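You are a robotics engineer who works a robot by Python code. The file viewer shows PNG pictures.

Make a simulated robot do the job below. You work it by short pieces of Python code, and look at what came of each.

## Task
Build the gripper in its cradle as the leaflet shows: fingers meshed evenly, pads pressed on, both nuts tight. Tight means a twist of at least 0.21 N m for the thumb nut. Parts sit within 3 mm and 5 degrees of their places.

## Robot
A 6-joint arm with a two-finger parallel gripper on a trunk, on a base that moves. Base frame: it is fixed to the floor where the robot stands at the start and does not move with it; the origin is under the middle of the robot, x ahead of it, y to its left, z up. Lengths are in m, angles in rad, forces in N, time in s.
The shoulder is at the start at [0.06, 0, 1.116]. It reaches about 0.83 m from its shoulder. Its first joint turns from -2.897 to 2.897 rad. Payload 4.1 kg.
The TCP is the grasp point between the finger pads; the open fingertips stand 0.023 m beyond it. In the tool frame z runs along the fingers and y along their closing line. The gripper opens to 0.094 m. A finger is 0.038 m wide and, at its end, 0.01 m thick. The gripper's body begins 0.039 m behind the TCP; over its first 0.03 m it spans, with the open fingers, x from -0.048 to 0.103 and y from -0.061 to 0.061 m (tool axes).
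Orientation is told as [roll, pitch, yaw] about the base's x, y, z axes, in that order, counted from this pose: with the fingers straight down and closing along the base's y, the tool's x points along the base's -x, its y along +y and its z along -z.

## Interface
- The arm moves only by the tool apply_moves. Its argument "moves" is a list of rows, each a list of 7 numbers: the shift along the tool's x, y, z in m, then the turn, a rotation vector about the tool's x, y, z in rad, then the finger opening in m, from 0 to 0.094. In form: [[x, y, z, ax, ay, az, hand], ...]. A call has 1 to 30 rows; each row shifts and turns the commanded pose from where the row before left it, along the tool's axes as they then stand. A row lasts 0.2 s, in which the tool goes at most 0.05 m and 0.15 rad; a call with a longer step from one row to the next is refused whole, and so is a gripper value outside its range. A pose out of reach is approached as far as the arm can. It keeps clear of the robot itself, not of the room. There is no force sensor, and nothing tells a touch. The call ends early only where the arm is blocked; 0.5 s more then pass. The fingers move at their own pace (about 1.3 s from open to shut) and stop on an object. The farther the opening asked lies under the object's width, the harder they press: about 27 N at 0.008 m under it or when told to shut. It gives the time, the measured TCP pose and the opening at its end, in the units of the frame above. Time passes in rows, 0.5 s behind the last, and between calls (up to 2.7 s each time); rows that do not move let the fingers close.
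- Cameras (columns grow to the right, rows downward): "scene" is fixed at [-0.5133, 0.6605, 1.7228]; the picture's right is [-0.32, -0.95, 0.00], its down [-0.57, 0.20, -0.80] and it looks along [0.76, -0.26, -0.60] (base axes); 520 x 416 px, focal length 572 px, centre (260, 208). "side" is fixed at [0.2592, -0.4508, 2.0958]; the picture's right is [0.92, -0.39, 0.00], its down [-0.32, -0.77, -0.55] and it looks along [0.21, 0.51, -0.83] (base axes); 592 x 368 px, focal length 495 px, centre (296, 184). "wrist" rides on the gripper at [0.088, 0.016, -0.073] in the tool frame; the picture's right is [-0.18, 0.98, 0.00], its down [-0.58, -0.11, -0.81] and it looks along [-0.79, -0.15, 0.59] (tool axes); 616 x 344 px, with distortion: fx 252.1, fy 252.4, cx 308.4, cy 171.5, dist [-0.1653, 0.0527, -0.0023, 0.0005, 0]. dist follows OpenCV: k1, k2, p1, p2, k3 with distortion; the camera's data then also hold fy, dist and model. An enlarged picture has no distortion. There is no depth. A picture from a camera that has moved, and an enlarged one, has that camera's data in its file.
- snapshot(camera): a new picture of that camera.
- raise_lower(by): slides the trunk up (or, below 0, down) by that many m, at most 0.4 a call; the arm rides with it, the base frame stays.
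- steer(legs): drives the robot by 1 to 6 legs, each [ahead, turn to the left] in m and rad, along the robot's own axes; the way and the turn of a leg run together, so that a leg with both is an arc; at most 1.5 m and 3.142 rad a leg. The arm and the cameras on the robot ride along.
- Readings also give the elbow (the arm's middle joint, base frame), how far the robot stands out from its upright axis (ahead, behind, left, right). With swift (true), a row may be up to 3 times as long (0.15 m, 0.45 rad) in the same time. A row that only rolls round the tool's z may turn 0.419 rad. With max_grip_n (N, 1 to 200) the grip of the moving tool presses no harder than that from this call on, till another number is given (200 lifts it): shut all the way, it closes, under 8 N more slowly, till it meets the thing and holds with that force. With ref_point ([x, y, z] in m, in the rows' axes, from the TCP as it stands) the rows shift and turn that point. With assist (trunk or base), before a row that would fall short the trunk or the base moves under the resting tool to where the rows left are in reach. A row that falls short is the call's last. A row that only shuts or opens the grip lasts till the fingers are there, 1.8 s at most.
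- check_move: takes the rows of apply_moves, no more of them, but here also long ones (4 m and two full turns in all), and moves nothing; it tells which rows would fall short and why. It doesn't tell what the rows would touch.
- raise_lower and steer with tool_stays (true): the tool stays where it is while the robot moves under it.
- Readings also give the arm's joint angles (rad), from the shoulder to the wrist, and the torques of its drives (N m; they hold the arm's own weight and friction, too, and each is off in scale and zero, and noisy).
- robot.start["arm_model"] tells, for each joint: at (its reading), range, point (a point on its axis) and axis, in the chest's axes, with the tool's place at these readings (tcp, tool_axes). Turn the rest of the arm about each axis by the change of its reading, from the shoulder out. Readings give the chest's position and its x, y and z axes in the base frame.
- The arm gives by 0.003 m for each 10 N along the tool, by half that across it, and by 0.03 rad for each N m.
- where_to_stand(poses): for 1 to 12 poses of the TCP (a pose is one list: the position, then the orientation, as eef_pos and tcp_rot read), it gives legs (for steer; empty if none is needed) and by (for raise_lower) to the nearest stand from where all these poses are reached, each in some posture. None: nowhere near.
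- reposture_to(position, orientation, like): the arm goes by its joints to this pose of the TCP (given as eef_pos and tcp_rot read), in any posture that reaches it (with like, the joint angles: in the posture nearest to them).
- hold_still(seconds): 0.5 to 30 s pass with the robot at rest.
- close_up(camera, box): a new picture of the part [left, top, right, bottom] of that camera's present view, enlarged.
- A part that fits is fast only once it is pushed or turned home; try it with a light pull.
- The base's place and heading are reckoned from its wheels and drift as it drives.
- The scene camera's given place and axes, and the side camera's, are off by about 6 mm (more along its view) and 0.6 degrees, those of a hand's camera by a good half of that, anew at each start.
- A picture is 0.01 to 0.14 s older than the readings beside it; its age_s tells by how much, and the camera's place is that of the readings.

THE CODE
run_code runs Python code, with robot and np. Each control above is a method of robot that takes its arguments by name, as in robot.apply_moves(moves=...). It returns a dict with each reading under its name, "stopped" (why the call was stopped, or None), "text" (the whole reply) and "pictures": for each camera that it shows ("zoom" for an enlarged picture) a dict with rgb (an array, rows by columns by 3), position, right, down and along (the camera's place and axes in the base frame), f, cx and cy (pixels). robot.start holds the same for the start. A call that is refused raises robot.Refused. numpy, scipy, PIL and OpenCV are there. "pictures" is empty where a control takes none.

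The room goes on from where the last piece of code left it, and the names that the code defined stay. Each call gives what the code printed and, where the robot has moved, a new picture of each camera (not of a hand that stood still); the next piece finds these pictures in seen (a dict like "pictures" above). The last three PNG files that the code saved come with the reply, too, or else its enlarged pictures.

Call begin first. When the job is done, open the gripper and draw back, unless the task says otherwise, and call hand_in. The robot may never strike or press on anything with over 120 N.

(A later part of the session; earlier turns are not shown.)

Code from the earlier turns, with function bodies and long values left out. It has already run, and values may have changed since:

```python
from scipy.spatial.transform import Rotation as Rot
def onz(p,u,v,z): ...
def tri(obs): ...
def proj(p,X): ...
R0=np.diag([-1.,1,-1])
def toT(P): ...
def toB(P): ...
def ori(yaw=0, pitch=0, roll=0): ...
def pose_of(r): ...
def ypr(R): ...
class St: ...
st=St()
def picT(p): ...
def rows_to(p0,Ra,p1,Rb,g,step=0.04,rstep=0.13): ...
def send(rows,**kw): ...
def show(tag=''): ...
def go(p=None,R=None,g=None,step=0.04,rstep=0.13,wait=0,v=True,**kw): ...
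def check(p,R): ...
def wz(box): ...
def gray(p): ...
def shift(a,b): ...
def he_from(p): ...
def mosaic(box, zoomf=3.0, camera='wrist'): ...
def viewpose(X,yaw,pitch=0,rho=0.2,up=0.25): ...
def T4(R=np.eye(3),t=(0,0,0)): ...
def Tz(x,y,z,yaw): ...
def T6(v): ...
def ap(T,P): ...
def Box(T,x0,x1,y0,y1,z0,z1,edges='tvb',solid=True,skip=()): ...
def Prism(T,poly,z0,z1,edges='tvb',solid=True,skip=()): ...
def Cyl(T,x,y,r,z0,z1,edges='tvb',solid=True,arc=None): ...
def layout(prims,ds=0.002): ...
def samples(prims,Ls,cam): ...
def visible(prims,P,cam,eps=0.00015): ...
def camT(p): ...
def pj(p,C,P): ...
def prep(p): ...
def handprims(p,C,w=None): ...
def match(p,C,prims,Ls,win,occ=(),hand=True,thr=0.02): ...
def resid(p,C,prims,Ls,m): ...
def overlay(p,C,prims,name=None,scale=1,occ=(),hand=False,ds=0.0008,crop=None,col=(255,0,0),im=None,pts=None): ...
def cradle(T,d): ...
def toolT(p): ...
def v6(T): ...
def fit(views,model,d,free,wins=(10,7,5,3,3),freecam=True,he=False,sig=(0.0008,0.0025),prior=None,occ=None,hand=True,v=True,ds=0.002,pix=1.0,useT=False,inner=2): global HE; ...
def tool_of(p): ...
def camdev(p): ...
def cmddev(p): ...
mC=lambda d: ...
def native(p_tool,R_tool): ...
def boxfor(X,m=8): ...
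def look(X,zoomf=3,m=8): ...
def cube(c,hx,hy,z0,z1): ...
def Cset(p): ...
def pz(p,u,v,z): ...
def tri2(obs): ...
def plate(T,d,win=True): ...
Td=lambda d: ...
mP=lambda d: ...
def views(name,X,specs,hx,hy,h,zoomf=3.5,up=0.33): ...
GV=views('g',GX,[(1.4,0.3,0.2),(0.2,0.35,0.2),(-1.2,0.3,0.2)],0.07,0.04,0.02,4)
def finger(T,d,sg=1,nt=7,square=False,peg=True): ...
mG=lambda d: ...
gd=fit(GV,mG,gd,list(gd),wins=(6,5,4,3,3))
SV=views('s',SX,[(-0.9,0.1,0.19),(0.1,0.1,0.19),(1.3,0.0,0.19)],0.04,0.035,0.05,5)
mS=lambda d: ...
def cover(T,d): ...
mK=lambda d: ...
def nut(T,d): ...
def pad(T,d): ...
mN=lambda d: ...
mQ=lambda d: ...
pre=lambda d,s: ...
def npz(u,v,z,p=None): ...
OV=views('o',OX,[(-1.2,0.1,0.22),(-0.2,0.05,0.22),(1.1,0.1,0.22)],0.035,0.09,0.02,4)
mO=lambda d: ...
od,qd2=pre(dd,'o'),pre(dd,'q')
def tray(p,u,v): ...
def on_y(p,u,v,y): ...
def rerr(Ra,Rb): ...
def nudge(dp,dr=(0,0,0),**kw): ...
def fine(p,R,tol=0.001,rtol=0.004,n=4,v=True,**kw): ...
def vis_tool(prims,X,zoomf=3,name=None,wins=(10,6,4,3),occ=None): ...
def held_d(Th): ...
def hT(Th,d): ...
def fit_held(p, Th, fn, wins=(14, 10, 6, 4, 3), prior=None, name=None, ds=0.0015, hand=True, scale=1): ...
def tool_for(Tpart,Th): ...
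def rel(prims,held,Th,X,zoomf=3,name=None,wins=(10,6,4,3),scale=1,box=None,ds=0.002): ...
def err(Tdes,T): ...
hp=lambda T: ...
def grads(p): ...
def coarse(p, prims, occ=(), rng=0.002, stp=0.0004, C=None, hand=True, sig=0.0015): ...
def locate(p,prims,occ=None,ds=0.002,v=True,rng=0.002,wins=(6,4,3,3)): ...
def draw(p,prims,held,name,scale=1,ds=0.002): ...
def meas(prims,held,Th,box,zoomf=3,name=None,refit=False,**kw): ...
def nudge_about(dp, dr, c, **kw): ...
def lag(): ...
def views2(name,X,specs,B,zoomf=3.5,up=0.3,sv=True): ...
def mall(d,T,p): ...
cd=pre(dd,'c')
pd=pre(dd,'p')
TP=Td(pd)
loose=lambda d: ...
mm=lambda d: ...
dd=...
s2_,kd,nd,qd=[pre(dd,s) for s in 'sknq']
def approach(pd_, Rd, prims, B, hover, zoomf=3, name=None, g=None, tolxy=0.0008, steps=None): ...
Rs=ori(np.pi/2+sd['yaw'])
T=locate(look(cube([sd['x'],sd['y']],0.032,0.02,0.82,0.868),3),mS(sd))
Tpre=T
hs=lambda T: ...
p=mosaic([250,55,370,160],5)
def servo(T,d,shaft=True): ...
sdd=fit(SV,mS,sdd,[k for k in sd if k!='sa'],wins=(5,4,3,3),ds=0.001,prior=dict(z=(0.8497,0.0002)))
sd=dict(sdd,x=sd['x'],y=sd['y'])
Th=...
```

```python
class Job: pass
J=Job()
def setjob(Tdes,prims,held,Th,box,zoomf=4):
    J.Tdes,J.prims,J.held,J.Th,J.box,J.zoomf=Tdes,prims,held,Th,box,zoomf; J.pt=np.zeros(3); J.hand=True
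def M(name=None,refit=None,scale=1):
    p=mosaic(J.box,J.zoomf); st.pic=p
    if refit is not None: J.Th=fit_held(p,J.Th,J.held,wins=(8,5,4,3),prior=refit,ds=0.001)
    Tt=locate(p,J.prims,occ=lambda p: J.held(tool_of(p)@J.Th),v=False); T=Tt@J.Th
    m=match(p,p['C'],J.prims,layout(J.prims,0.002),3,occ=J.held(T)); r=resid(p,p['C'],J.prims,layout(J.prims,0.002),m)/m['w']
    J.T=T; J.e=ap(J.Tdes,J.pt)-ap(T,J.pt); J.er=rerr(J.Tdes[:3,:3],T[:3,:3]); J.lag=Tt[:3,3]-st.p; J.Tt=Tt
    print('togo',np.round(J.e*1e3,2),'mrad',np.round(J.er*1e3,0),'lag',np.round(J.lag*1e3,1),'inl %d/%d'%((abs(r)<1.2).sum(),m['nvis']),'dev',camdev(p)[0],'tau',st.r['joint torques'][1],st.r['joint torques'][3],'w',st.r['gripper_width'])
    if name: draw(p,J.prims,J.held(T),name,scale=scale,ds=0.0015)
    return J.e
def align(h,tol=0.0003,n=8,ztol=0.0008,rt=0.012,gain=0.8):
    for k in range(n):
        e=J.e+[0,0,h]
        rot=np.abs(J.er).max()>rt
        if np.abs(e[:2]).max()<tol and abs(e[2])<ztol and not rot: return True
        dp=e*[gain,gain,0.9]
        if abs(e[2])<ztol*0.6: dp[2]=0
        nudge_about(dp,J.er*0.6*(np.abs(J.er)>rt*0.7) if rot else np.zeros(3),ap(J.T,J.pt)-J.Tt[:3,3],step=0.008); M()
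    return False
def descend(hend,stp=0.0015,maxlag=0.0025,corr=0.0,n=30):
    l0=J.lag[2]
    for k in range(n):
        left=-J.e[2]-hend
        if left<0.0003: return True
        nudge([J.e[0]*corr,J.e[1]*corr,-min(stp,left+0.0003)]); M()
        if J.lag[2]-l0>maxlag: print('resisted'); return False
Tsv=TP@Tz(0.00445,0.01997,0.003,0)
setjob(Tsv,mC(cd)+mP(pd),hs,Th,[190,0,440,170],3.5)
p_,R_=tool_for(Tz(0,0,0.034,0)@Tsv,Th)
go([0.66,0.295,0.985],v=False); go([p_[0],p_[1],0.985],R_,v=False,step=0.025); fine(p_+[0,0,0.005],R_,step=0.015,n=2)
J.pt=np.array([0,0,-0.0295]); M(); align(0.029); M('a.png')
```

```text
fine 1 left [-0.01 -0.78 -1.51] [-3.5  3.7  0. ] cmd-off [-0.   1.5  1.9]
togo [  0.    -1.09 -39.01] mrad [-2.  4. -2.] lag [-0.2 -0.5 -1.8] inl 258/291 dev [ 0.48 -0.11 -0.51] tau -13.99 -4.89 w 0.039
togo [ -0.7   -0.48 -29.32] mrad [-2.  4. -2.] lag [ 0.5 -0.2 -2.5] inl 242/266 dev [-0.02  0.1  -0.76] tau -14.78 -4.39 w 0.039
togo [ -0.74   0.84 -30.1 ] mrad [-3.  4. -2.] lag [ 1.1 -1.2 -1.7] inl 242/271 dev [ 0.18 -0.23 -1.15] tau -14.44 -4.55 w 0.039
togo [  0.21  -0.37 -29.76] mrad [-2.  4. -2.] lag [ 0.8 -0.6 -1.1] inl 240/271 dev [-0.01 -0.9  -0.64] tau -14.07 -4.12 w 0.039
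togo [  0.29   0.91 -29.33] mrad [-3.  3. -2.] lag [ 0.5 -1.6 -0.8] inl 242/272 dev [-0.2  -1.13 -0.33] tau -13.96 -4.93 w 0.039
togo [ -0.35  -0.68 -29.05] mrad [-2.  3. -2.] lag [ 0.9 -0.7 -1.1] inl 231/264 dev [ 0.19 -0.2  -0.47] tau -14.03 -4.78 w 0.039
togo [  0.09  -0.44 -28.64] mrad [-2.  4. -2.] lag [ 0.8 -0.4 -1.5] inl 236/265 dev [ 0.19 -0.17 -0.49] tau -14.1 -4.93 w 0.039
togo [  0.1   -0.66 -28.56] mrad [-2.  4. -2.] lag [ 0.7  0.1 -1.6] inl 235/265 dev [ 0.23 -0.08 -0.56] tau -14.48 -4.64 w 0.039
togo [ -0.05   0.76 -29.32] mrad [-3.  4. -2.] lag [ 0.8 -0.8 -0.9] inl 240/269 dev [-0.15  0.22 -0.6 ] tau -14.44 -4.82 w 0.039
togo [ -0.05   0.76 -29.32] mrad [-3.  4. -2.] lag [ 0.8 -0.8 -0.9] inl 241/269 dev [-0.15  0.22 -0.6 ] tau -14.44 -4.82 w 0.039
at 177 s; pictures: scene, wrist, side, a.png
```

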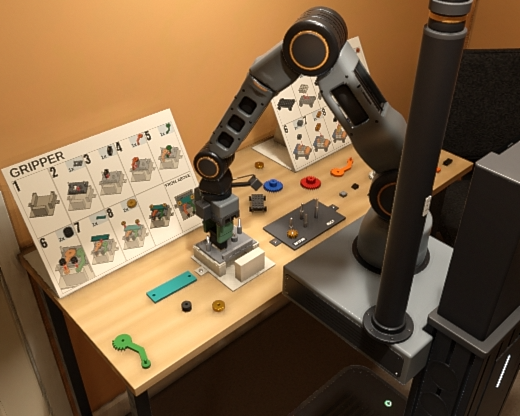

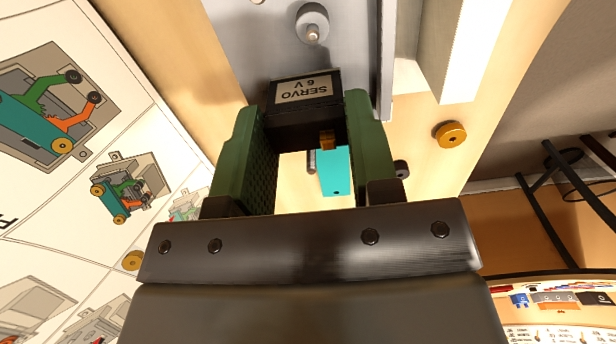

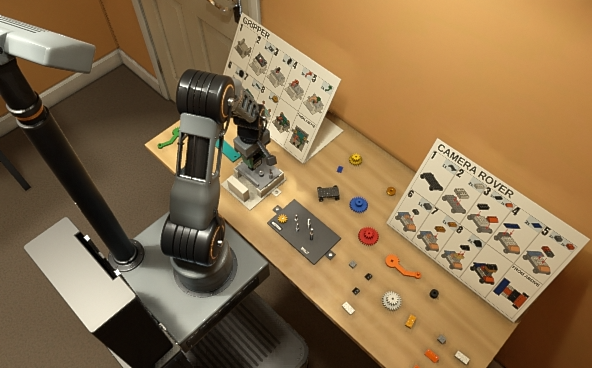

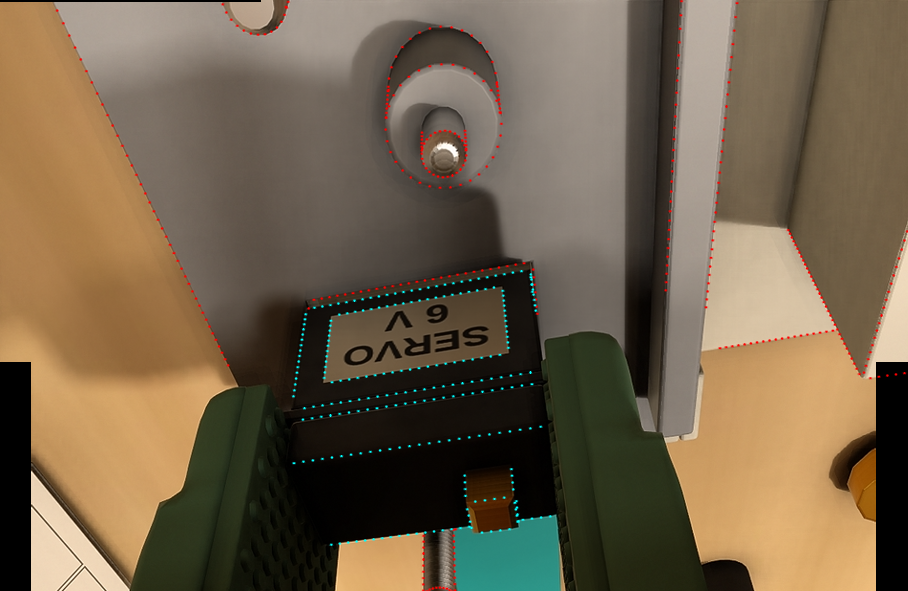

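```python
J.box=[215,0,420,112]; J.zoomf=3
for k in range(2):
    st.r=robot.hold_still(seconds=1.0); M(); print(st.r['joint angles'])
for k in range(8):
    nudge([0,0.0002,0]); M(); print(st.r['joint angles'])
for k in range(8):
    nudge([0,-0.0002,0]); M(); print(st.r['joint angles'])
```

```text
togo [ -0.     0.63 -29.38] mrad [-3.  3. -2.] lag [ 0.8 -0.7 -0.8] inl 189/220 dev [-0.11  0.22 -0.52] tau -14.41 -4.65 w 0.039
[-0.508, 0.511, 0.0, 2.107, 0.014, 0.524, -1.077]
togo [  0.01   0.63 -29.39] mrad [-3.  3. -2.] lag [ 0.7 -0.7 -0.8] inl 189/220 dev [-0.12  0.22 -0.51] tau -14.41 -4.81 w 0.039
[-0.508, 0.511, 0.0, 2.107, 0.014, 0.524, -1.077]
togo [  0.01   0.62 -29.38] mrad [-3.  3. -2.] lag [ 0.7 -0.8 -0.8] inl 193/220 dev [-0.14  0.19 -0.52] tau -14.24 -4.62 w 0.039
[-0.508, 0.511, 0.0, 2.107, 0.014, 0.524, -1.077]
togo [ -0.72   1.17 -29.13] mrad [-3.  3. -2.] lag [ 1.5 -1.6 -1. ] inl 191/220 dev [-0.02  0.43 -0.46] tau -14.14 -5.0 w 0.039
[-0.506, 0.511, 0.0, 2.105, 0.014, 0.524, -1.08]
togo [ -0.75   0.29 -28.72] mrad [-3.  3. -3.] lag [ 1.5 -0.9 -1.5] inl 196/218 dev [ 0.57 -0.05 -0.73] tau -14.69 -4.42 w 0.039
[-0.508, 0.515, 0.0, 2.103, 0.014, 0.524, -1.077]
togo [ -0.15   0.97 -28.34] mrad [-1.  2. -1.] lag [ 0.9 -1.7 -1.8] inl 187/218 dev [-0.57  0.04 -0.67] tau -14.85 -4.45 w 0.039
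[-0.508, 0.513, 0.0, 2.107, 0.014, 0.52, -1.079]
togo [  0.47   0.25 -28.39] mrad [-2.  3. -2.] lag [ 0.3 -1.2 -1.8] inl 189/215 dev [-0.75 -0.17 -1.62] tau -14.0 -4.34 w 0.039
[-0.51, 0.513, 0.0, 2.107, 0.012, 0.52, -1.075]
togo [ -0.08  -0.6  -27.96] mrad [-2.  3. -2.] lag [ 0.8 -0.6 -2.2] inl 180/214 dev [-0.   -0.09 -0.62] tau -13.81 -5.16 w 0.039
[-0.511, 0.517, 0.0, 2.103, 0.014, 0.522, -1.073]
togo [ -0.07  -0.7  -27.94] mrad [-3.  3. -3.] lag [ 0.8 -0.7 -2.2] inl 192/214 dev [ 0.03 -0.04 -0.65] tau -14.97 -4.69 w 0.039
[-0.511, 0.517, 0.0, 2.103, 0.014, 0.52, -1.073]
togo [ -0.07  -0.68 -27.93] mrad [-3.  3. -2.] lag [ 0.8 -1.  -2.2] inl 187/214 dev [ 0.07  0.02 -0.65] tau -14.51 -4.71 w 0.039
[-0.511, 0.517, 0.0, 2.103, 0.014, 0.522, -1.073]
togo [  0.52  -0.16 -28.71] mrad [-3.  3. -3.] lag [ 0.2 -1.3 -1.5] inl 192/213 dev [ 0.36  0.64 -0.07] tau -14.63 -4.3 w 0.039
[-0.511, 0.511, 0.0, 2.107, 0.014, 0.52, -1.075]
togo [  0.55  -0.02 -28.72] mrad [-3.  3. -2.] lag [ 0.2 -1.2 -1.4] inl 193/214 dev [ 0.27  0.56 -0.04] tau -14.28 -4.57 w 0.039
[-0.511, 0.511, 0.0, 2.107, 0.014, 0.522, -1.075]
togo [ -0.15   0.52 -28.51] mrad [-3.  3. -3.] lag [ 0.9 -1.6 -1.7] inl 191/218 dev [ 0.04 -0.11 -0.43] tau -14.16 -4.8 w 0.039
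[-0.508, 0.513, 0.0, 2.105, 0.014, 0.522, -1.077]
togo [ -0.23   0.54 -28.44] mrad [-3.  3. -3.] lag [ 1.  -1.4 -1.7] inl 189/218 dev [ 0.16 -0.14 -0.49] tau -14.34 -4.29 w 0.039
[-0.508, 0.513, 0.0, 2.105, 0.014, 0.522, -1.077]
togo [  0.45   1.19 -27.96] mrad [-1.  2. -2.] lag [ 0.4 -1.7 -2.2] inl 205/219 dev [-0.03 -0.54  0.04] tau -15.0 -4.23 w 0.039
[-0.508, 0.513, 0.0, 2.108, 0.014, 0.518, -1.079]
togo [  0.4    1.27 -28.04] mrad [-1.  2. -1.] lag [ 0.4 -1.6 -2.1] inl 203/220 dev [-0.04 -0.6   0.12] tau -14.72 -4.64 w 0.039
[-0.508, 0.513, 0.0, 2.108, 0.014, 0.518, -1.079]
togo [  0.38   1.21 -28.04] mrad [-2.  2. -1.] lag [ 0.4 -1.4 -2.1] inl 201/220 dev [-0.05 -0.64  0.12] tau -14.2 -4.42 w 0.039
[-0.508, 0.513, 0.0, 2.108, 0.014, 0.518, -1.079]
togo [  0.39   1.21 -28.05] mrad [-1.  2. -1.] lag [ 0.4 -1.2 -2.1] inl 201/220 dev [-0.06 -0.64  0.14] tau -14.33 -4.83 w 0.039
[-0.508, 0.513, 0.0, 2.108, 0.014, 0.518, -1.079]
at 186 s; pictures: scene, wrist, side, 671_zoom.png, 673_zoom.png, 675_zoom.png
```

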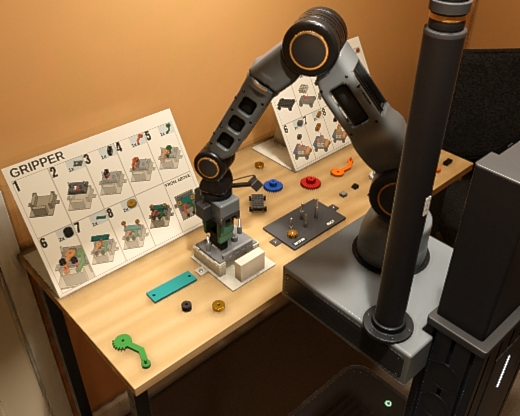

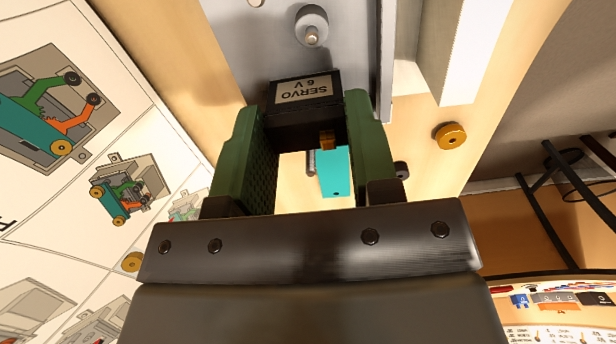

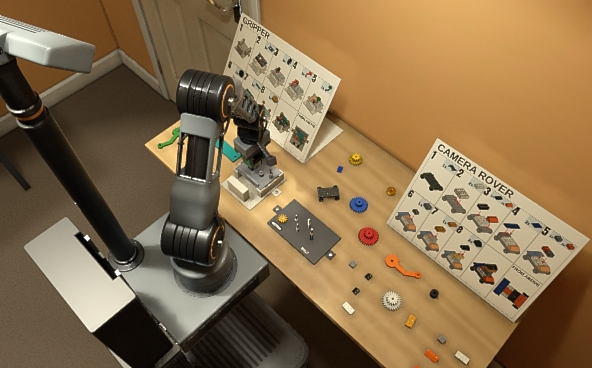

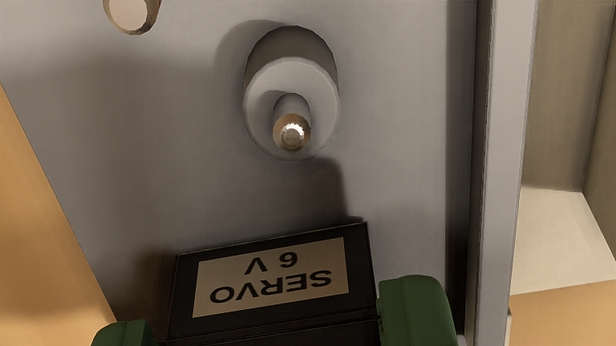

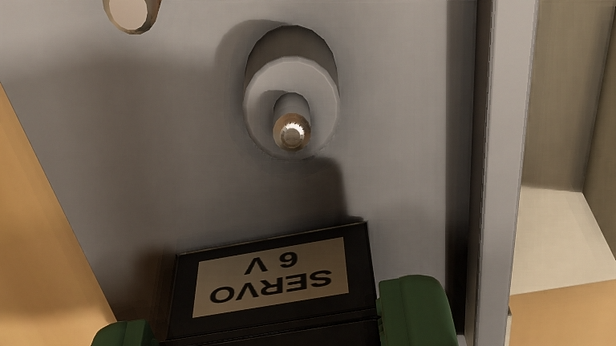

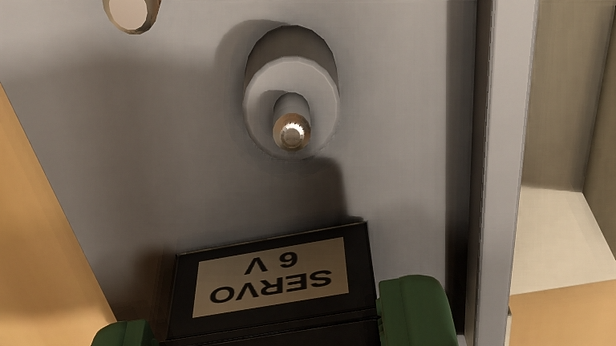

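```python
rng_=np.random.default_rng(0)
def align(h,tol=0.0003,n=10,ztol=0.0009,rt=0.012):
    offs=[]
    for k in range(n):
        e=J.e+[0,0,h]; rot=np.abs(J.er).max()>rt
        if np.abs(e[:2]).max()<tol and abs(e[2])<ztol and not rot: return True
        if rot:
            nudge_about(e,J.er*0.6*(np.abs(J.er)>rt*0.7),ap(J.T,J.pt)-J.Tt[:3,3],step=0.008); offs=[]
        else:
            if np.abs(e).max()>0.003: offs=[]; tgt=st.p+e
            else: offs.append(st.p+e); tgt=np.mean(offs[-5:],0)
            if np.abs(tgt-st.p).max()<0.0002: tgt=tgt+rng_.normal(0,0.0002,3)
            go(tgt,step=0.008,v=False)
        M()
    return False
ok=align(0.0282,tol=0.0003); print(ok)
ok=descend(0.022,stp=0.0015,maxlag=0.0018); print(ok); M('a.png')
```

```text
togo [ -0.28   0.35 -28.87] mrad [-3.  3. -2.] lag [ 0.7 -1.6 -1.5] inl 195/218 dev [-0.42 -0.26 -0.26] tau -14.25 -4.77 w 0.039
togo [ -0.27   0.25 -28.9 ] mrad [-3.  3. -3.] lag [ 0.8 -1.7 -1.1] inl 192/218 dev [-0.4  -0.23 -0.25] tau -14.51 -4.55 w 0.039
True
togo [  0.44   0.94 -27.6 ] mrad [-2.  2. -2.] lag [ 0.1 -2.3 -0.9] inl 202/220 dev [ 0.24  0.7  -0.18] tau -14.19 -4.56 w 0.039
togo [  0.41   0.55 -26.74] mrad [-3.  1. -2.] lag [ 0.2 -2.  -0.2] inl 205/219 dev [ 0.23 -1.04 -0.69] tau -13.71 -4.19 w 0.039
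togo [  0.36  -0.27 -24.35] mrad [-2.  5. -3.] lag [ 0.  -1.1 -1.1] inl 201/215 dev [0.52 0.24 0.37] tau -14.17 -4.38 w 0.039
togo [  0.34  -0.18 -22.53] mrad [-2.  3. -3.] lag [ 0.2 -1.2 -1.5] inl 200/215 dev [0.32 0.05 0.16] tau -14.31 -4.61 w 0.039
togo [  0.35  -0.4  -22.15] mrad [-3.  3. -3.] lag [ 0.2 -1.  -1. ] inl 201/215 dev [0.3  0.03 0.27] tau -13.82 -4.71 w 0.039
True
togo [  0.35  -0.4  -22.16] mrad [-3.  3. -3.] lag [ 0.2 -1.  -1. ] inl 201/215 dev [0.3  0.03 0.28] tau -13.82 -4.71 w 0.039
at 189 s; pictures: scene, wrist, side, a.png
```

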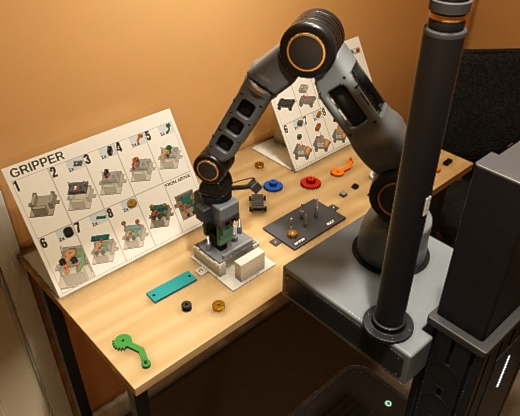

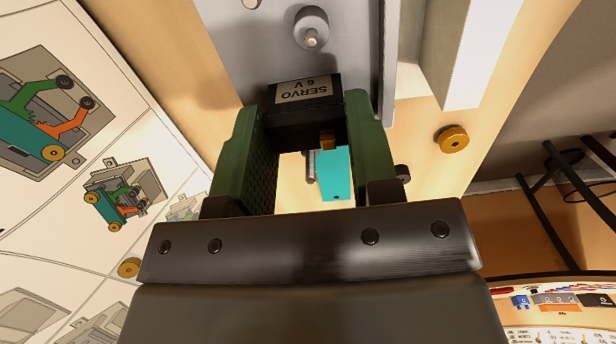

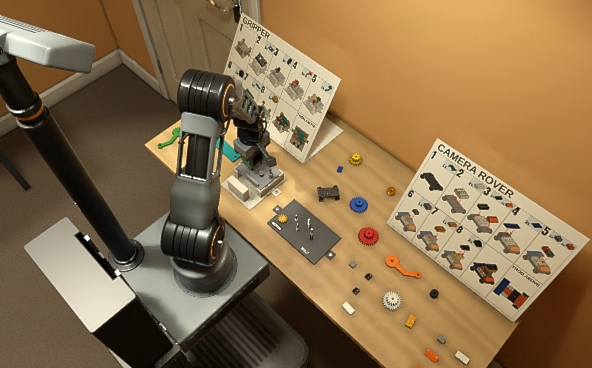

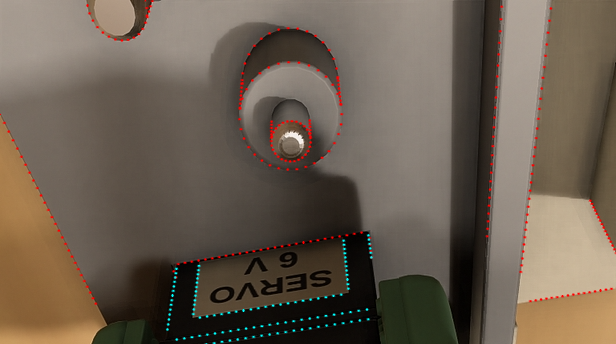

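```python
J.box=[190,0,440,140]; J.zoomf=2.5; J.pt=np.zeros(3)
ok=descend(0.0,stp=0.003,maxlag=0.003,corr=0.3); print(ok)
for k in range(3):
    nudge([0,0,-0.0015]); M()
M('a.png',refit=dict(hx=0.001,hy=0.001,hz=0.001,ha=0.01,hb=0.005,hc=0.005),scale=1.5)
```

```text
togo [  0.36  -0.55 -18.5 ] mrad [-3.  3. -3.] lag [ 0.1 -0.7 -1.7] inl 227/249 dev [-0.44 -0.51 -0.55] tau -14.72 -4.68 w 0.039
togo [  0.21   0.16 -15.51] mrad [-5.  3. -3.] lag [ 0.2 -1.3 -1.7] inl 232/261 dev [ 0.37  0.21 -0.04] tau -13.62 -4.37 w 0.039
togo [ -0.41   0.16 -12.87] mrad [-4.  1. -2.] lag [ 0.8 -1.3 -1.3] inl 230/260 dev [-0.63  0.08 -0.09] tau -14.39 -3.94 w 0.039
togo [-0.25  0.07 -9.85] mrad [-3.  3. -3.] lag [ 0.7 -1.2 -1.3] inl 241/261 dev [ 0.81  0.71 -0.07] tau -14.75 -4.6 w 0.039
togo [ 0.29  0.09 -6.59] mrad [-4.  3. -2.] lag [ 0.2 -1.3 -1.6] inl 239/266 dev [-0.54  0.03 -0.2 ] tau -14.41 -4.24 w 0.039
togo [ 0.41  0.12 -4.51] mrad [-4.  4. -3.] lag [-0.  -1.3 -0.6] inl 247/266 dev [-0.2  -0.14 -0.8 ] tau -13.49 -2.84 w 0.039
togo [ 0.38  0.02 -0.65] mrad [-2.  2. -3.] lag [-0.1 -1.2 -1.5] inl 249/268 dev [-0.16 -0.14  0.32] tau -14.44 -4.0 w 0.039
togo [-0.05  0.04 -0.42] mrad [-4.  2. -3.] lag [ 0.3 -1.3 -0.8] inl 249/267 dev [-0.15 -0.18  0.29] tau -14.43 -3.95 w 0.039
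togo [-0.45  0.03  0.62] mrad [-3.  2. -2.] lag [ 0.7 -1.3 -1.1] inl 243/268 dev [ 0.68 -0.44 -0.63] tau -14.16 -3.95 w 0.039
True
togo [-0.37  0.04  0.56] mrad [-5.  3. -2.] lag [ 0.6 -1.3  0.5] inl 245/269 dev [ 0.72 -0.45 -0.58] tau -12.37 -3.1 w 0.039
togo [-0.35 -0.    0.71] mrad [-2.  0. -3.] lag [ 0.6 -1.2  1.8] inl 242/267 dev [ 0.37 -1.24  0.1 ] tau -11.5 -3.32 w 0.039
togo [-0.36 -0.02  0.77] mrad [-2.  1. -3.] lag [ 0.6 -1.2  3.2] inl 243/267 dev [ 0.39 -1.21  0.07] tau -9.52 -0.9 w 0.039
match [(179, 1.39)]
hx=0.01(0.17) hy=-0.04(0.55) hz=-0.00(0.72) ha=-1.10(6.50) hb=-0.46(4.42) hc=-0.40(4.43)
in hand [ 0.3514 -0.1756 23.8202] ypr [-1.5728 -0.0042 -0.0056]
togo [-0.37  0.02  0.77] mrad [-1.  2. -3.] lag [ 0.6 -1.2  3.2] inl 243/267 dev [ 0.39 -1.21  0.07] tau -9.52 -0.9 w 0.039
at 195 s; pictures: scene, wrist, side, a.png
```

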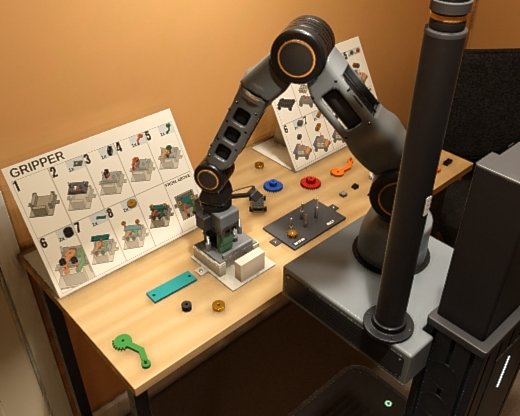

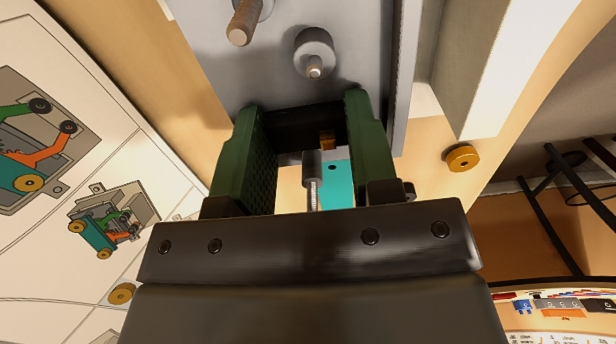

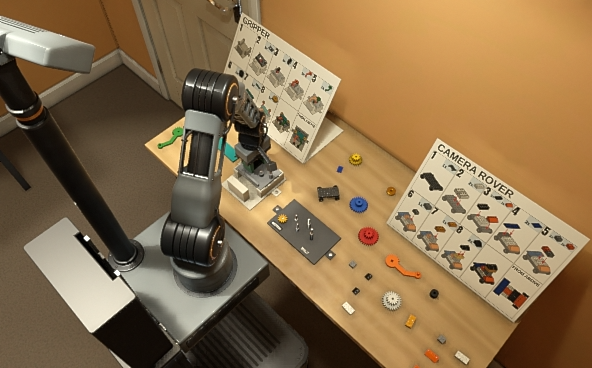

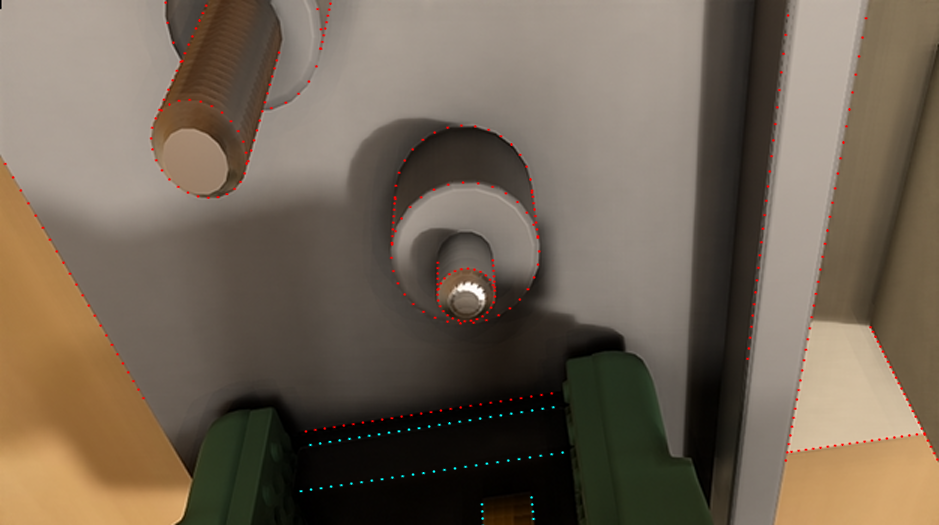

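```python
nudge([0,0,0.004]); go(g=0.048,wait=1); nudge([0,0,0.06],step=0.015); go(g=0.094,v=False)
AB2=cube([0.585,0.169],0.06,0.06,0.86,0.89)
BV=views2('B',[0.59,0.175,0.87],[(1.57,0.25,0.19),(0.0,0.3,0.19),(-1.3,0.1,0.19)],AB2,zoomf=4)
def servo_in(T,d):
    return [Box(T,-d['fx'],d['fx'],-d['fy'],d['fy'],-d['ft'],0,'t'),Box(T,-d['ux'],d['ux'],-d['uy'],d['uy'],0,d['zt'],'t'),Box(T@Tz(d['sx'],0,0,d['sa']),-d['sh'],d['sh'],-d['sh'],d['sh'],d['zt'],d['sz'],'tv')]
sd2=dict(sd,x=Tsv[0,3],y=Tsv[1,3],z=Tsv[2,3]-0.0003,yaw=0.0)
for p in BV: locate(p,mC(cd)+mP(pd),occ=lambda p: servo_in(Td(sd2),sd2))
dd={}
for s,d in (('c',cd),('p',pd),('s',sd2)): dd.update({s+k:v for k,v in d.items()})
mm=lambda d: mC(pre(d,'c'))+plate(Td(pre(d,'p')),pre(d,'p'),win=False)+servo_in(Td(pre(d,'s')),pre(d,'s'))
dd=fit(BV,mm,dd,['px','py','pyaw','sx','sy','sz','syaw'],wins=(6,4,3),ds=0.001)
dd=fit(BV,mm,dd,['px','py','pyaw','sx','sy','sz','syaw','ssx','ssh','ssz','ssa','szt'],wins=(4,3),ds=0.001)
for i in range(3): overlay(BV[i],BV[i]['C'],mm(dd),'abc'[i]+'.png',hand=True,ds=0.0015,scale=1.2)
print(ap(np.linalg.inv(Td(pre(dd,'p')))@Td(pre(dd,'s')),[dd['ssx'],0,dd['szt']]))
```

```text
t 196.4 pos [0.5971 0.1895 0.8904] ypr [ 1.573 -0.001  0.007] err mm [-0.19 -0.74  0.12] mrad [-4.2  5.1 -2.9] w 0.048 
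    q [-0.511  0.597  0.     2.089  0.01   0.461 -1.073] tau [  0.76 -14.74   0.34  -3.94  -0.11   0.05   0.09] chest z 1.1166
B 0 [0.5851 0.1713 0.9541] (748, 971, 3)
B 1 [0.5905 0.1799 0.9542] (766, 958, 3)
B 2 [0.5904 0.1919 0.9526] (755, 989, 3)
loc: vis 900 inl 785 med 0.5 dev [-0.05  0.44  0.08] [ 1.2  0.4 -1.2]
loc: vis 1142 inl 952 med 0.5 dev [-0.85  0.66  0.28] [-0.3 -0.8  0.6]
loc: vis 976 inl 812 med 0.5 dev [ 0.63  0.65 -0.22] [ 0.9  0.1 -1.2]
match [(1856, 0.46), (2275, 0.48), (1987, 0.49)]
px=593.06(0.02) py=168.89(0.02) pyaw=-1.43(0.37) sx=597.50(0.04) sy=188.51(0.03) sz=866.02(0.06) syaw=1.25(1.71)
match [(1854, 0.46), (2271, 0.49), (1981, 0.49)]
px=593.06(0.02) py=168.89(0.02) pyaw=-1.38(0.37) sx=597.47(0.04) sy=188.50(0.03) sz=865.93(0.09) syaw=2.08(1.73) ssx=-9.87(0.06) ssh=3.49(0.04) ssz=16.42(0.18) ssa=-10.51(14.48) szt=9.71(0.11)
[-0.0055  0.0196  0.0122]
at 205 s; pictures: scene, wrist, side, a.png, b.png, c.png
```

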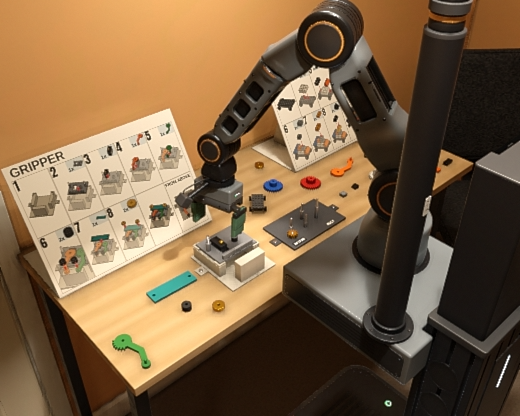

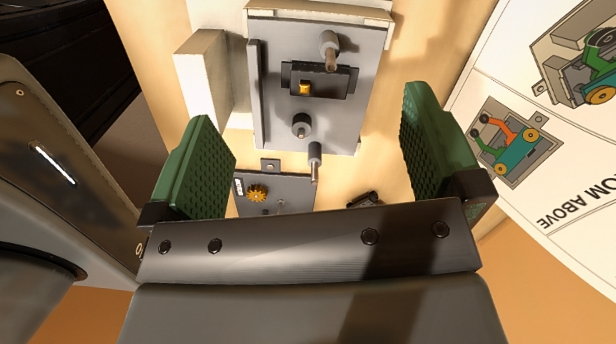

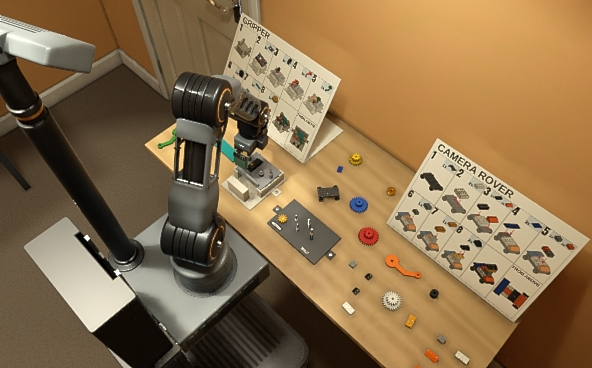

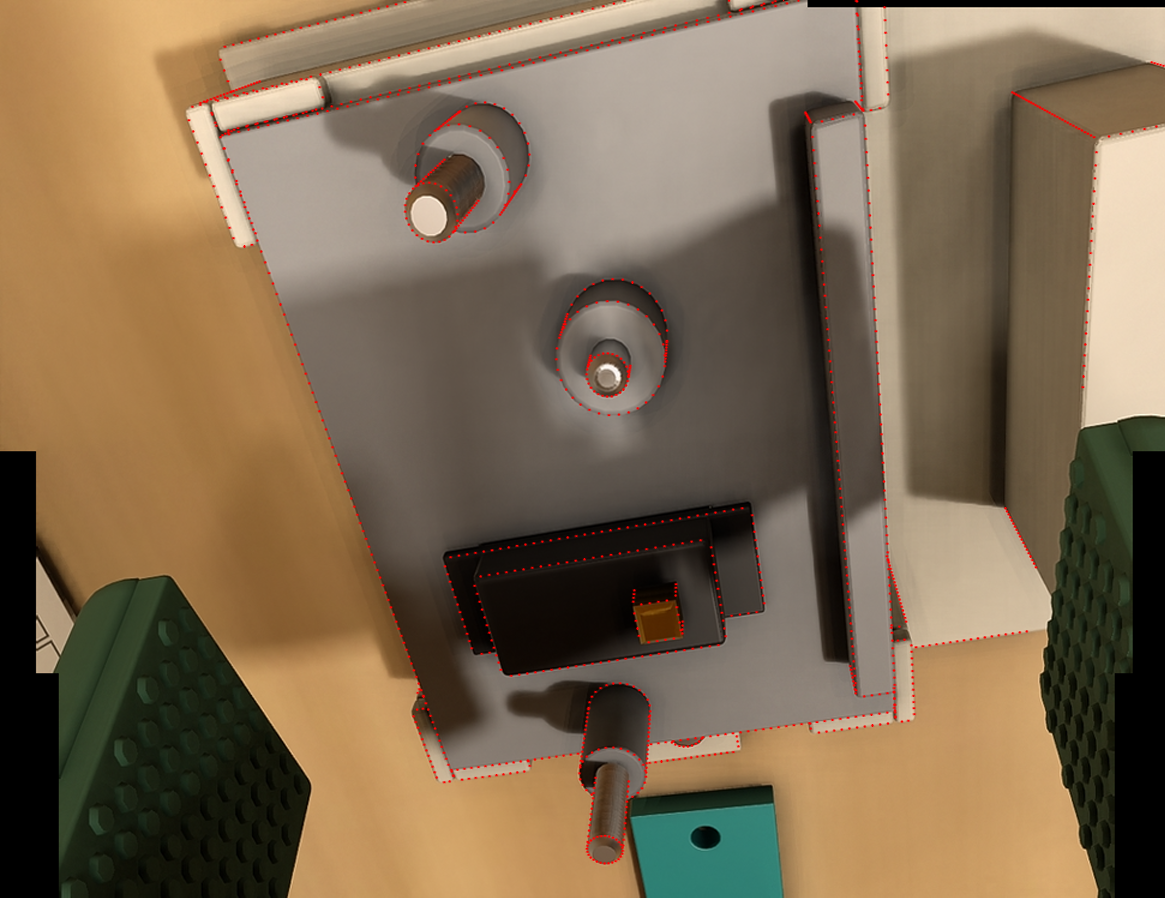

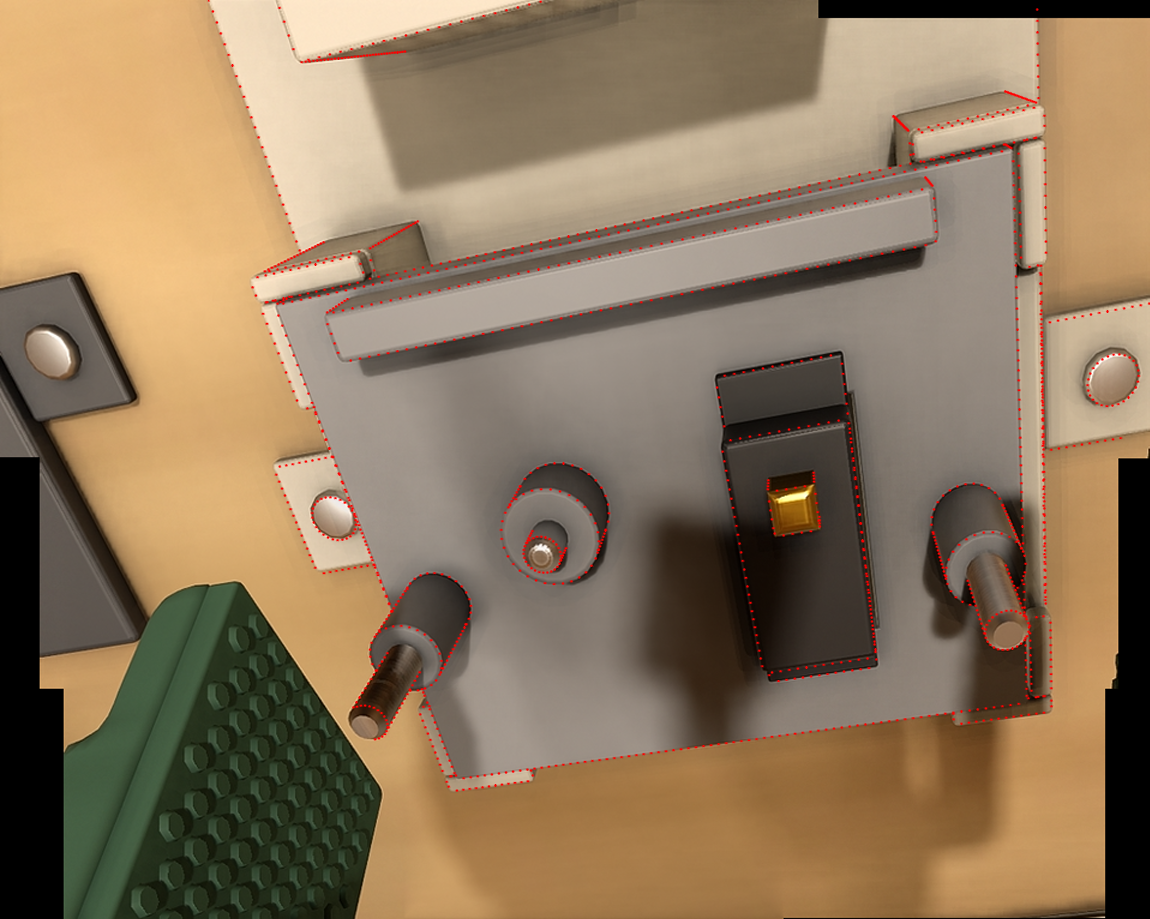

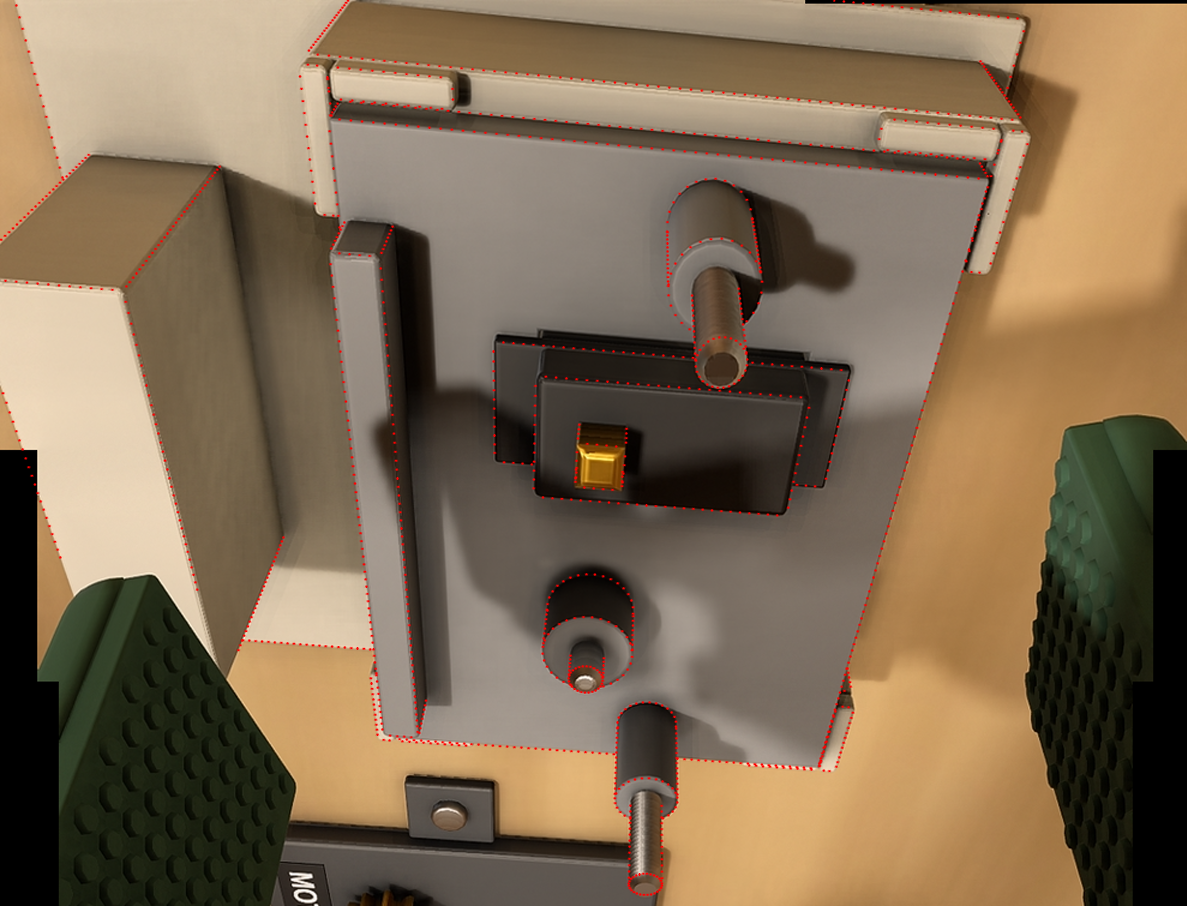

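```python
pd.update(x=dd['px'],y=dd['py'],yaw=dd['pyaw']); TP=Td(pd); sd2=dict(pre(dd,'s'),sa=0.0)
k=0.078/gd['L']
for n in ('R','Rt','L','kx','ko','ki','ho','hi','to','ti','dr','pr','hr'): gd[n]*=k
gd['z']=0.8272
gd=fit(GV,mG,gd,['x','y','z','yaw'],wins=(8,5,4))
gd=fit(GV,mG,gd,[k for k in gd if k not in('L',)],wins=(4,3,3),ds=0.001,sig=(0.0006,0.0015))
od=dict(gd,x=od['x'],y=od['y'],z=0.8272,yaw=od['yaw'],a0=np.radians(36),hr=0.0036,sa=0.0)
od=fit(OV,mO,od,['x','y','z','yaw'],wins=(8,5,4))
od=fit(OV,mO,od,['x','y','z','yaw','R','Rt','hr','t','dr','kx','ko','ki','pz'],wins=(4,3,3),ds=0.001,sig=(0.0006,0.0015))
Tg_o=Tz(-0.014,-0.0022,0.0238-0.0075,0)@T4(R0)   # TCP in the finger's frame
Tt=Td(od)@Tg_o; print(Tt[:3,3],ypr(Tt[:3,:3]))
go([0.58,0.1,1.0],ori(0),v=False); go([0.63,-0.28,0.97],ori(0.9),v=False)
print(check(Tt[:3,3],Tt[:3,:3]))
go(Tt[:3,3]+[0,0,0.09],Tt[:3,:3],g=0.052)
```

```text
match [(350, 0.25), (340, 0.25), (316, 0.24)]
x=531.49(0.48) y=490.57(0.48) z=827.78(0.47) yaw=38.85(1.58)
match [(556, 0.24), (510, 0.25), (504, 0.23)]
x=531.49(0.35) y=490.57(0.36) z=827.75(0.36) yaw=38.90(1.05) t=7.88(0.15) R=17.49(0.03) Rt=21.70(0.07) a0=784.82(4.06) da=313.97(1.02) tw=1.53(0.05) tt=0.65(0.12) hr=3.15(0.05) kx=-44.88(0.13) ko=-19.43(0.07) ki=-6.72(0.07) ho=-6.33(0.14) hi=6.62(0.14) to=-6.52(0.10) ti=6.38(0.13) dr=8.95(0.03) pr=2.95(0.03) pz=9.91(0.24)
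match [(220, 0.41), (331, 0.25), (334, 0.24)]
x=657.18(0.50) y=-301.06(0.48) z=827.80(0.50) yaw=1794.45(1.69)
match [(378, 0.25), (546, 0.25), (557, 0.25)]
x=657.14(0.37) y=-301.09(0.36) z=827.80(0.38) yaw=1794.32(1.11) R=17.49(0.03) Rt=21.64(0.08) hr=3.60(0.06) t=7.76(0.11) dr=8.98(0.04) kx=-44.94(0.11) ko=-19.38(0.06) ki=-6.62(0.07) pz=9.95(0.18)
[ 0.6624 -0.3143  0.8441] [1.7943 0.     0.    ]
every row is in reach
 t 212.2 pos [ 0.6615 -0.3155  0.9341] ypr [ 1.793 -0.003  0.004] err mm [-0.86 -1.21  0.  ] mrad [ 2.   4.6 -1.3] w 0.0519 
    q [ 0.668  0.759  0.     1.574  0.     0.812 -2.463] tau [  0.02 -18.3    0.26  -6.14  -0.16  -0.04   0.16] chest z 1.1166
at 212 s; pictures: scene, wrist, side
```

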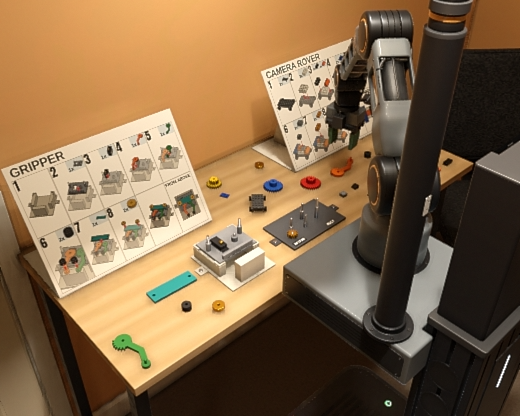

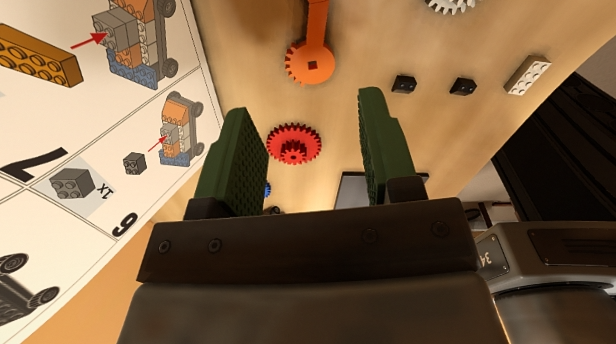

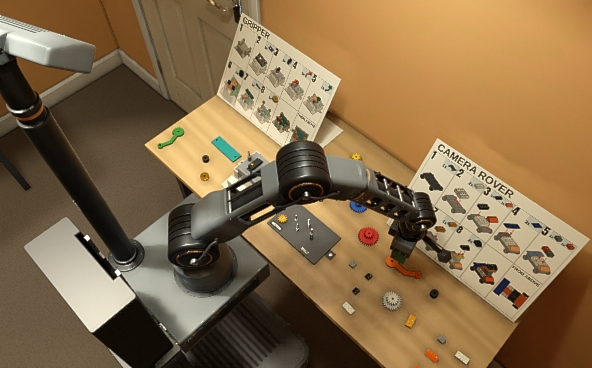

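```python
OB=ap(Td(od),cube([-0.033,0],0.056,0.025,-0.008,0.008))
T=approach(Tt[:3,3],Tt[:3,:3],mO(od),OB,0.02,name='a.png',tolxy=0.0007); show()
```

```text
loc: vis 255 inl 219 med 0.25 dev [-0.4   0.32 -0.37] [1.1 0.1 1.2]
to go mm [-0.27 -1.31  0.72] mrad [-2.8 -3.7 -4.8]
loc: vis 257 inl 210 med 0.25 dev [-0.66 -0.19 -0.12] [0.9 0.3 1.1]
to go mm [  1.87  -0.54 -20.11] mrad [-3.9 -3.7 -4. ]
loc: vis 303 inl 253 med 0.25 dev [-0.06 -0.1  -0.2 ] [ 0.9 -0.1  0.7]
to go mm [-1.29 -0.68 -0.47] mrad [-4.3 -3.6 -4.7]
loc: vis 316 inl 259 med 0.25 dev [ 0.43  0.12 -0.43] [1.4 0.5 0.6]
to go mm [ 1.37  0.47 -0.51] mrad [2.3 4.5 4. ]
 t 216.7 pos [ 0.6618 -0.3158  0.8456] ypr [ 1.789  0.007 -0.003] err mm [-1.92 -2.86  2.3 ] mrad [-3.2 -5.  -7.3] w 0.0519 
    q [ 0.667  0.949  0.     1.543 -0.002  0.644 -2.456] tau [  0.98 -19.12   0.32  -5.79  -0.12   0.06   0.07] chest z 1.1166
at 217 s; pictures: scene, wrist, side, a.png
```

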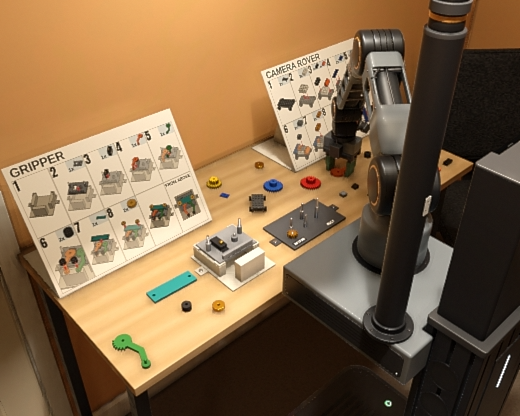

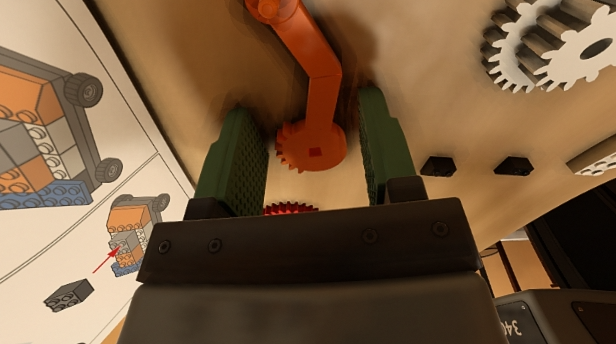

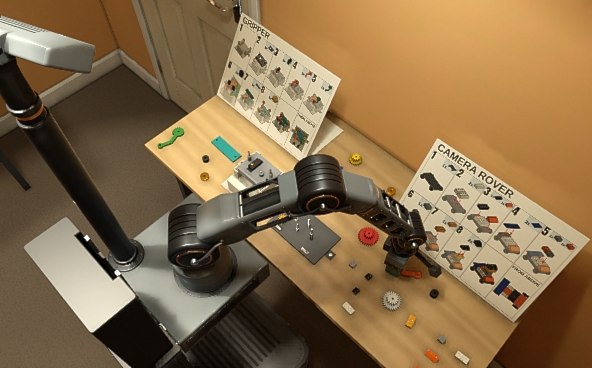

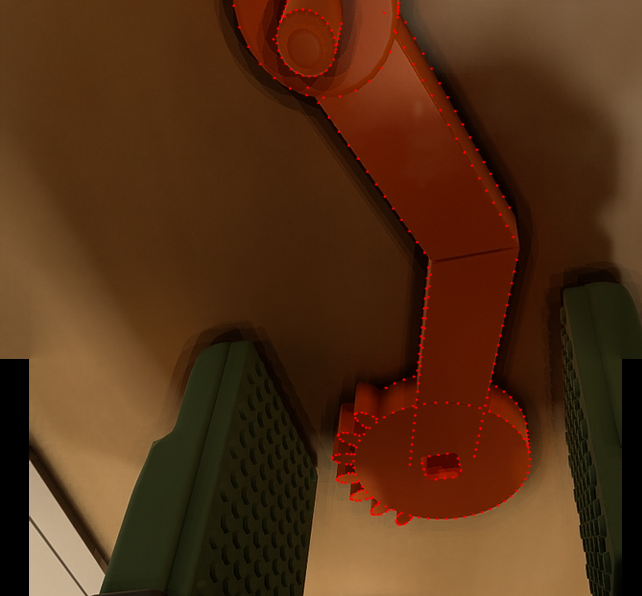

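```python
nudge([0.0008,0.0002,-0.0002]); T=locate(look(OB,3),mO(od)); err(Tt,T); Tpre=T
go(g=0.028); go(wait=2)
ho_=lambda T: finger(T,od,sg=-1,square=True)
Th=np.linalg.inv(Tpre)@Td(od); print(Th[:3,3],Rot.from_matrix(R0@Th[:3,:3]).as_euler('xyz')[::-1]); Th[1,3]=0.0021
p=mosaic([235,0,365,180],5); Th=fit_held(p,Th,ho_,wins=(14,10,6,4,3),prior=dict(hx=0.002,hy=0.002,hz=0.0005,ha=0.01,hb=0.01,hc=0.05),ds=0.001)
nudge([0,0,0.005]); nudge([-0.005,0,0.06],step=0.02)
p=mosaic([235,0,365,180],5); Th=fit_held(p,Th,ho_,wins=(10,6,4,3),prior=dict(hx=0.001,hy=0.001,hz=0.0005,ha=0.01,hb=0.01),name='a.png',ds=0.001,scale=1.2); show()
```

```text
loc: vis 319 inl 266 med 0.25 dev [-0.1  -0.69  0.38] [1.9 0.1 1. ]
to go mm [-0.5   0.72  0.74] mrad [2.2 2.7 4.4]
 t 218.2 pos [ 0.6636 -0.3147  0.8436] ypr [ 1.789  0.005 -0.001] err mm [-0.94 -1.97  0.5 ] mrad [-1.7 -2.6 -7.3] w 0.0382 
    q [ 0.665  0.956  0.     1.532 -0.002  0.648 -2.454] tau [  0.54 -19.55   0.53  -5.31  -0.1    0.02   0.09] chest z 1.1166
 t 218.9 pos [ 0.6636 -0.3147  0.8436] ypr [ 1.789  0.005 -0.001] err mm [-0.94 -1.97  0.5 ] mrad [-1.7 -2.6 -7.3] w 0.0382 
    q [ 0.665  0.956  0.     1.532 -0.002  0.648 -2.454] tau [  0.43 -19.36   0.34  -5.29  -0.08   0.06   0.1 ] chest z 1.1166
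[-0.0148  0.0026  0.0155] [ 0.0044 -0.0028  0.0021]
match [(433, 0.27)]
hx=-0.20(0.06) hy=-0.14(0.03) hz=0.20(0.06) ha=-0.40(2.01) hb=1.59(1.41) hc=-10.03(0.57)
in hand [-14.648    1.9575  15.3126] ypr [-0.0056 -0.0012  0.0017]
match [(432, 0.47)]
hx=0.00(0.06) hy=-0.02(0.03) hz=-0.01(0.06) ha=-1.97(2.09) hb=-1.19(1.52) hc=-0.63(0.55)
in hand [-14.6524   1.9418  15.3268] ypr [-0.0062 -0.0024 -0.0002]
 t 220.7 pos [ 0.6593 -0.3157  0.9074] ypr [ 1.789  0.005 -0.001] err mm [-0.28 -2.93 -0.7 ] mrad [-1.7 -2.6 -7.3] w 0.0382 
    q [ 0.67   0.801  0.     1.59  -0.002  0.745 -2.459] tau [  0.63 -19.3    0.25  -5.9   -0.13   0.08   0.08] chest z 1.1166
at 221 s; pictures: scene, wrist, side, a.png
```

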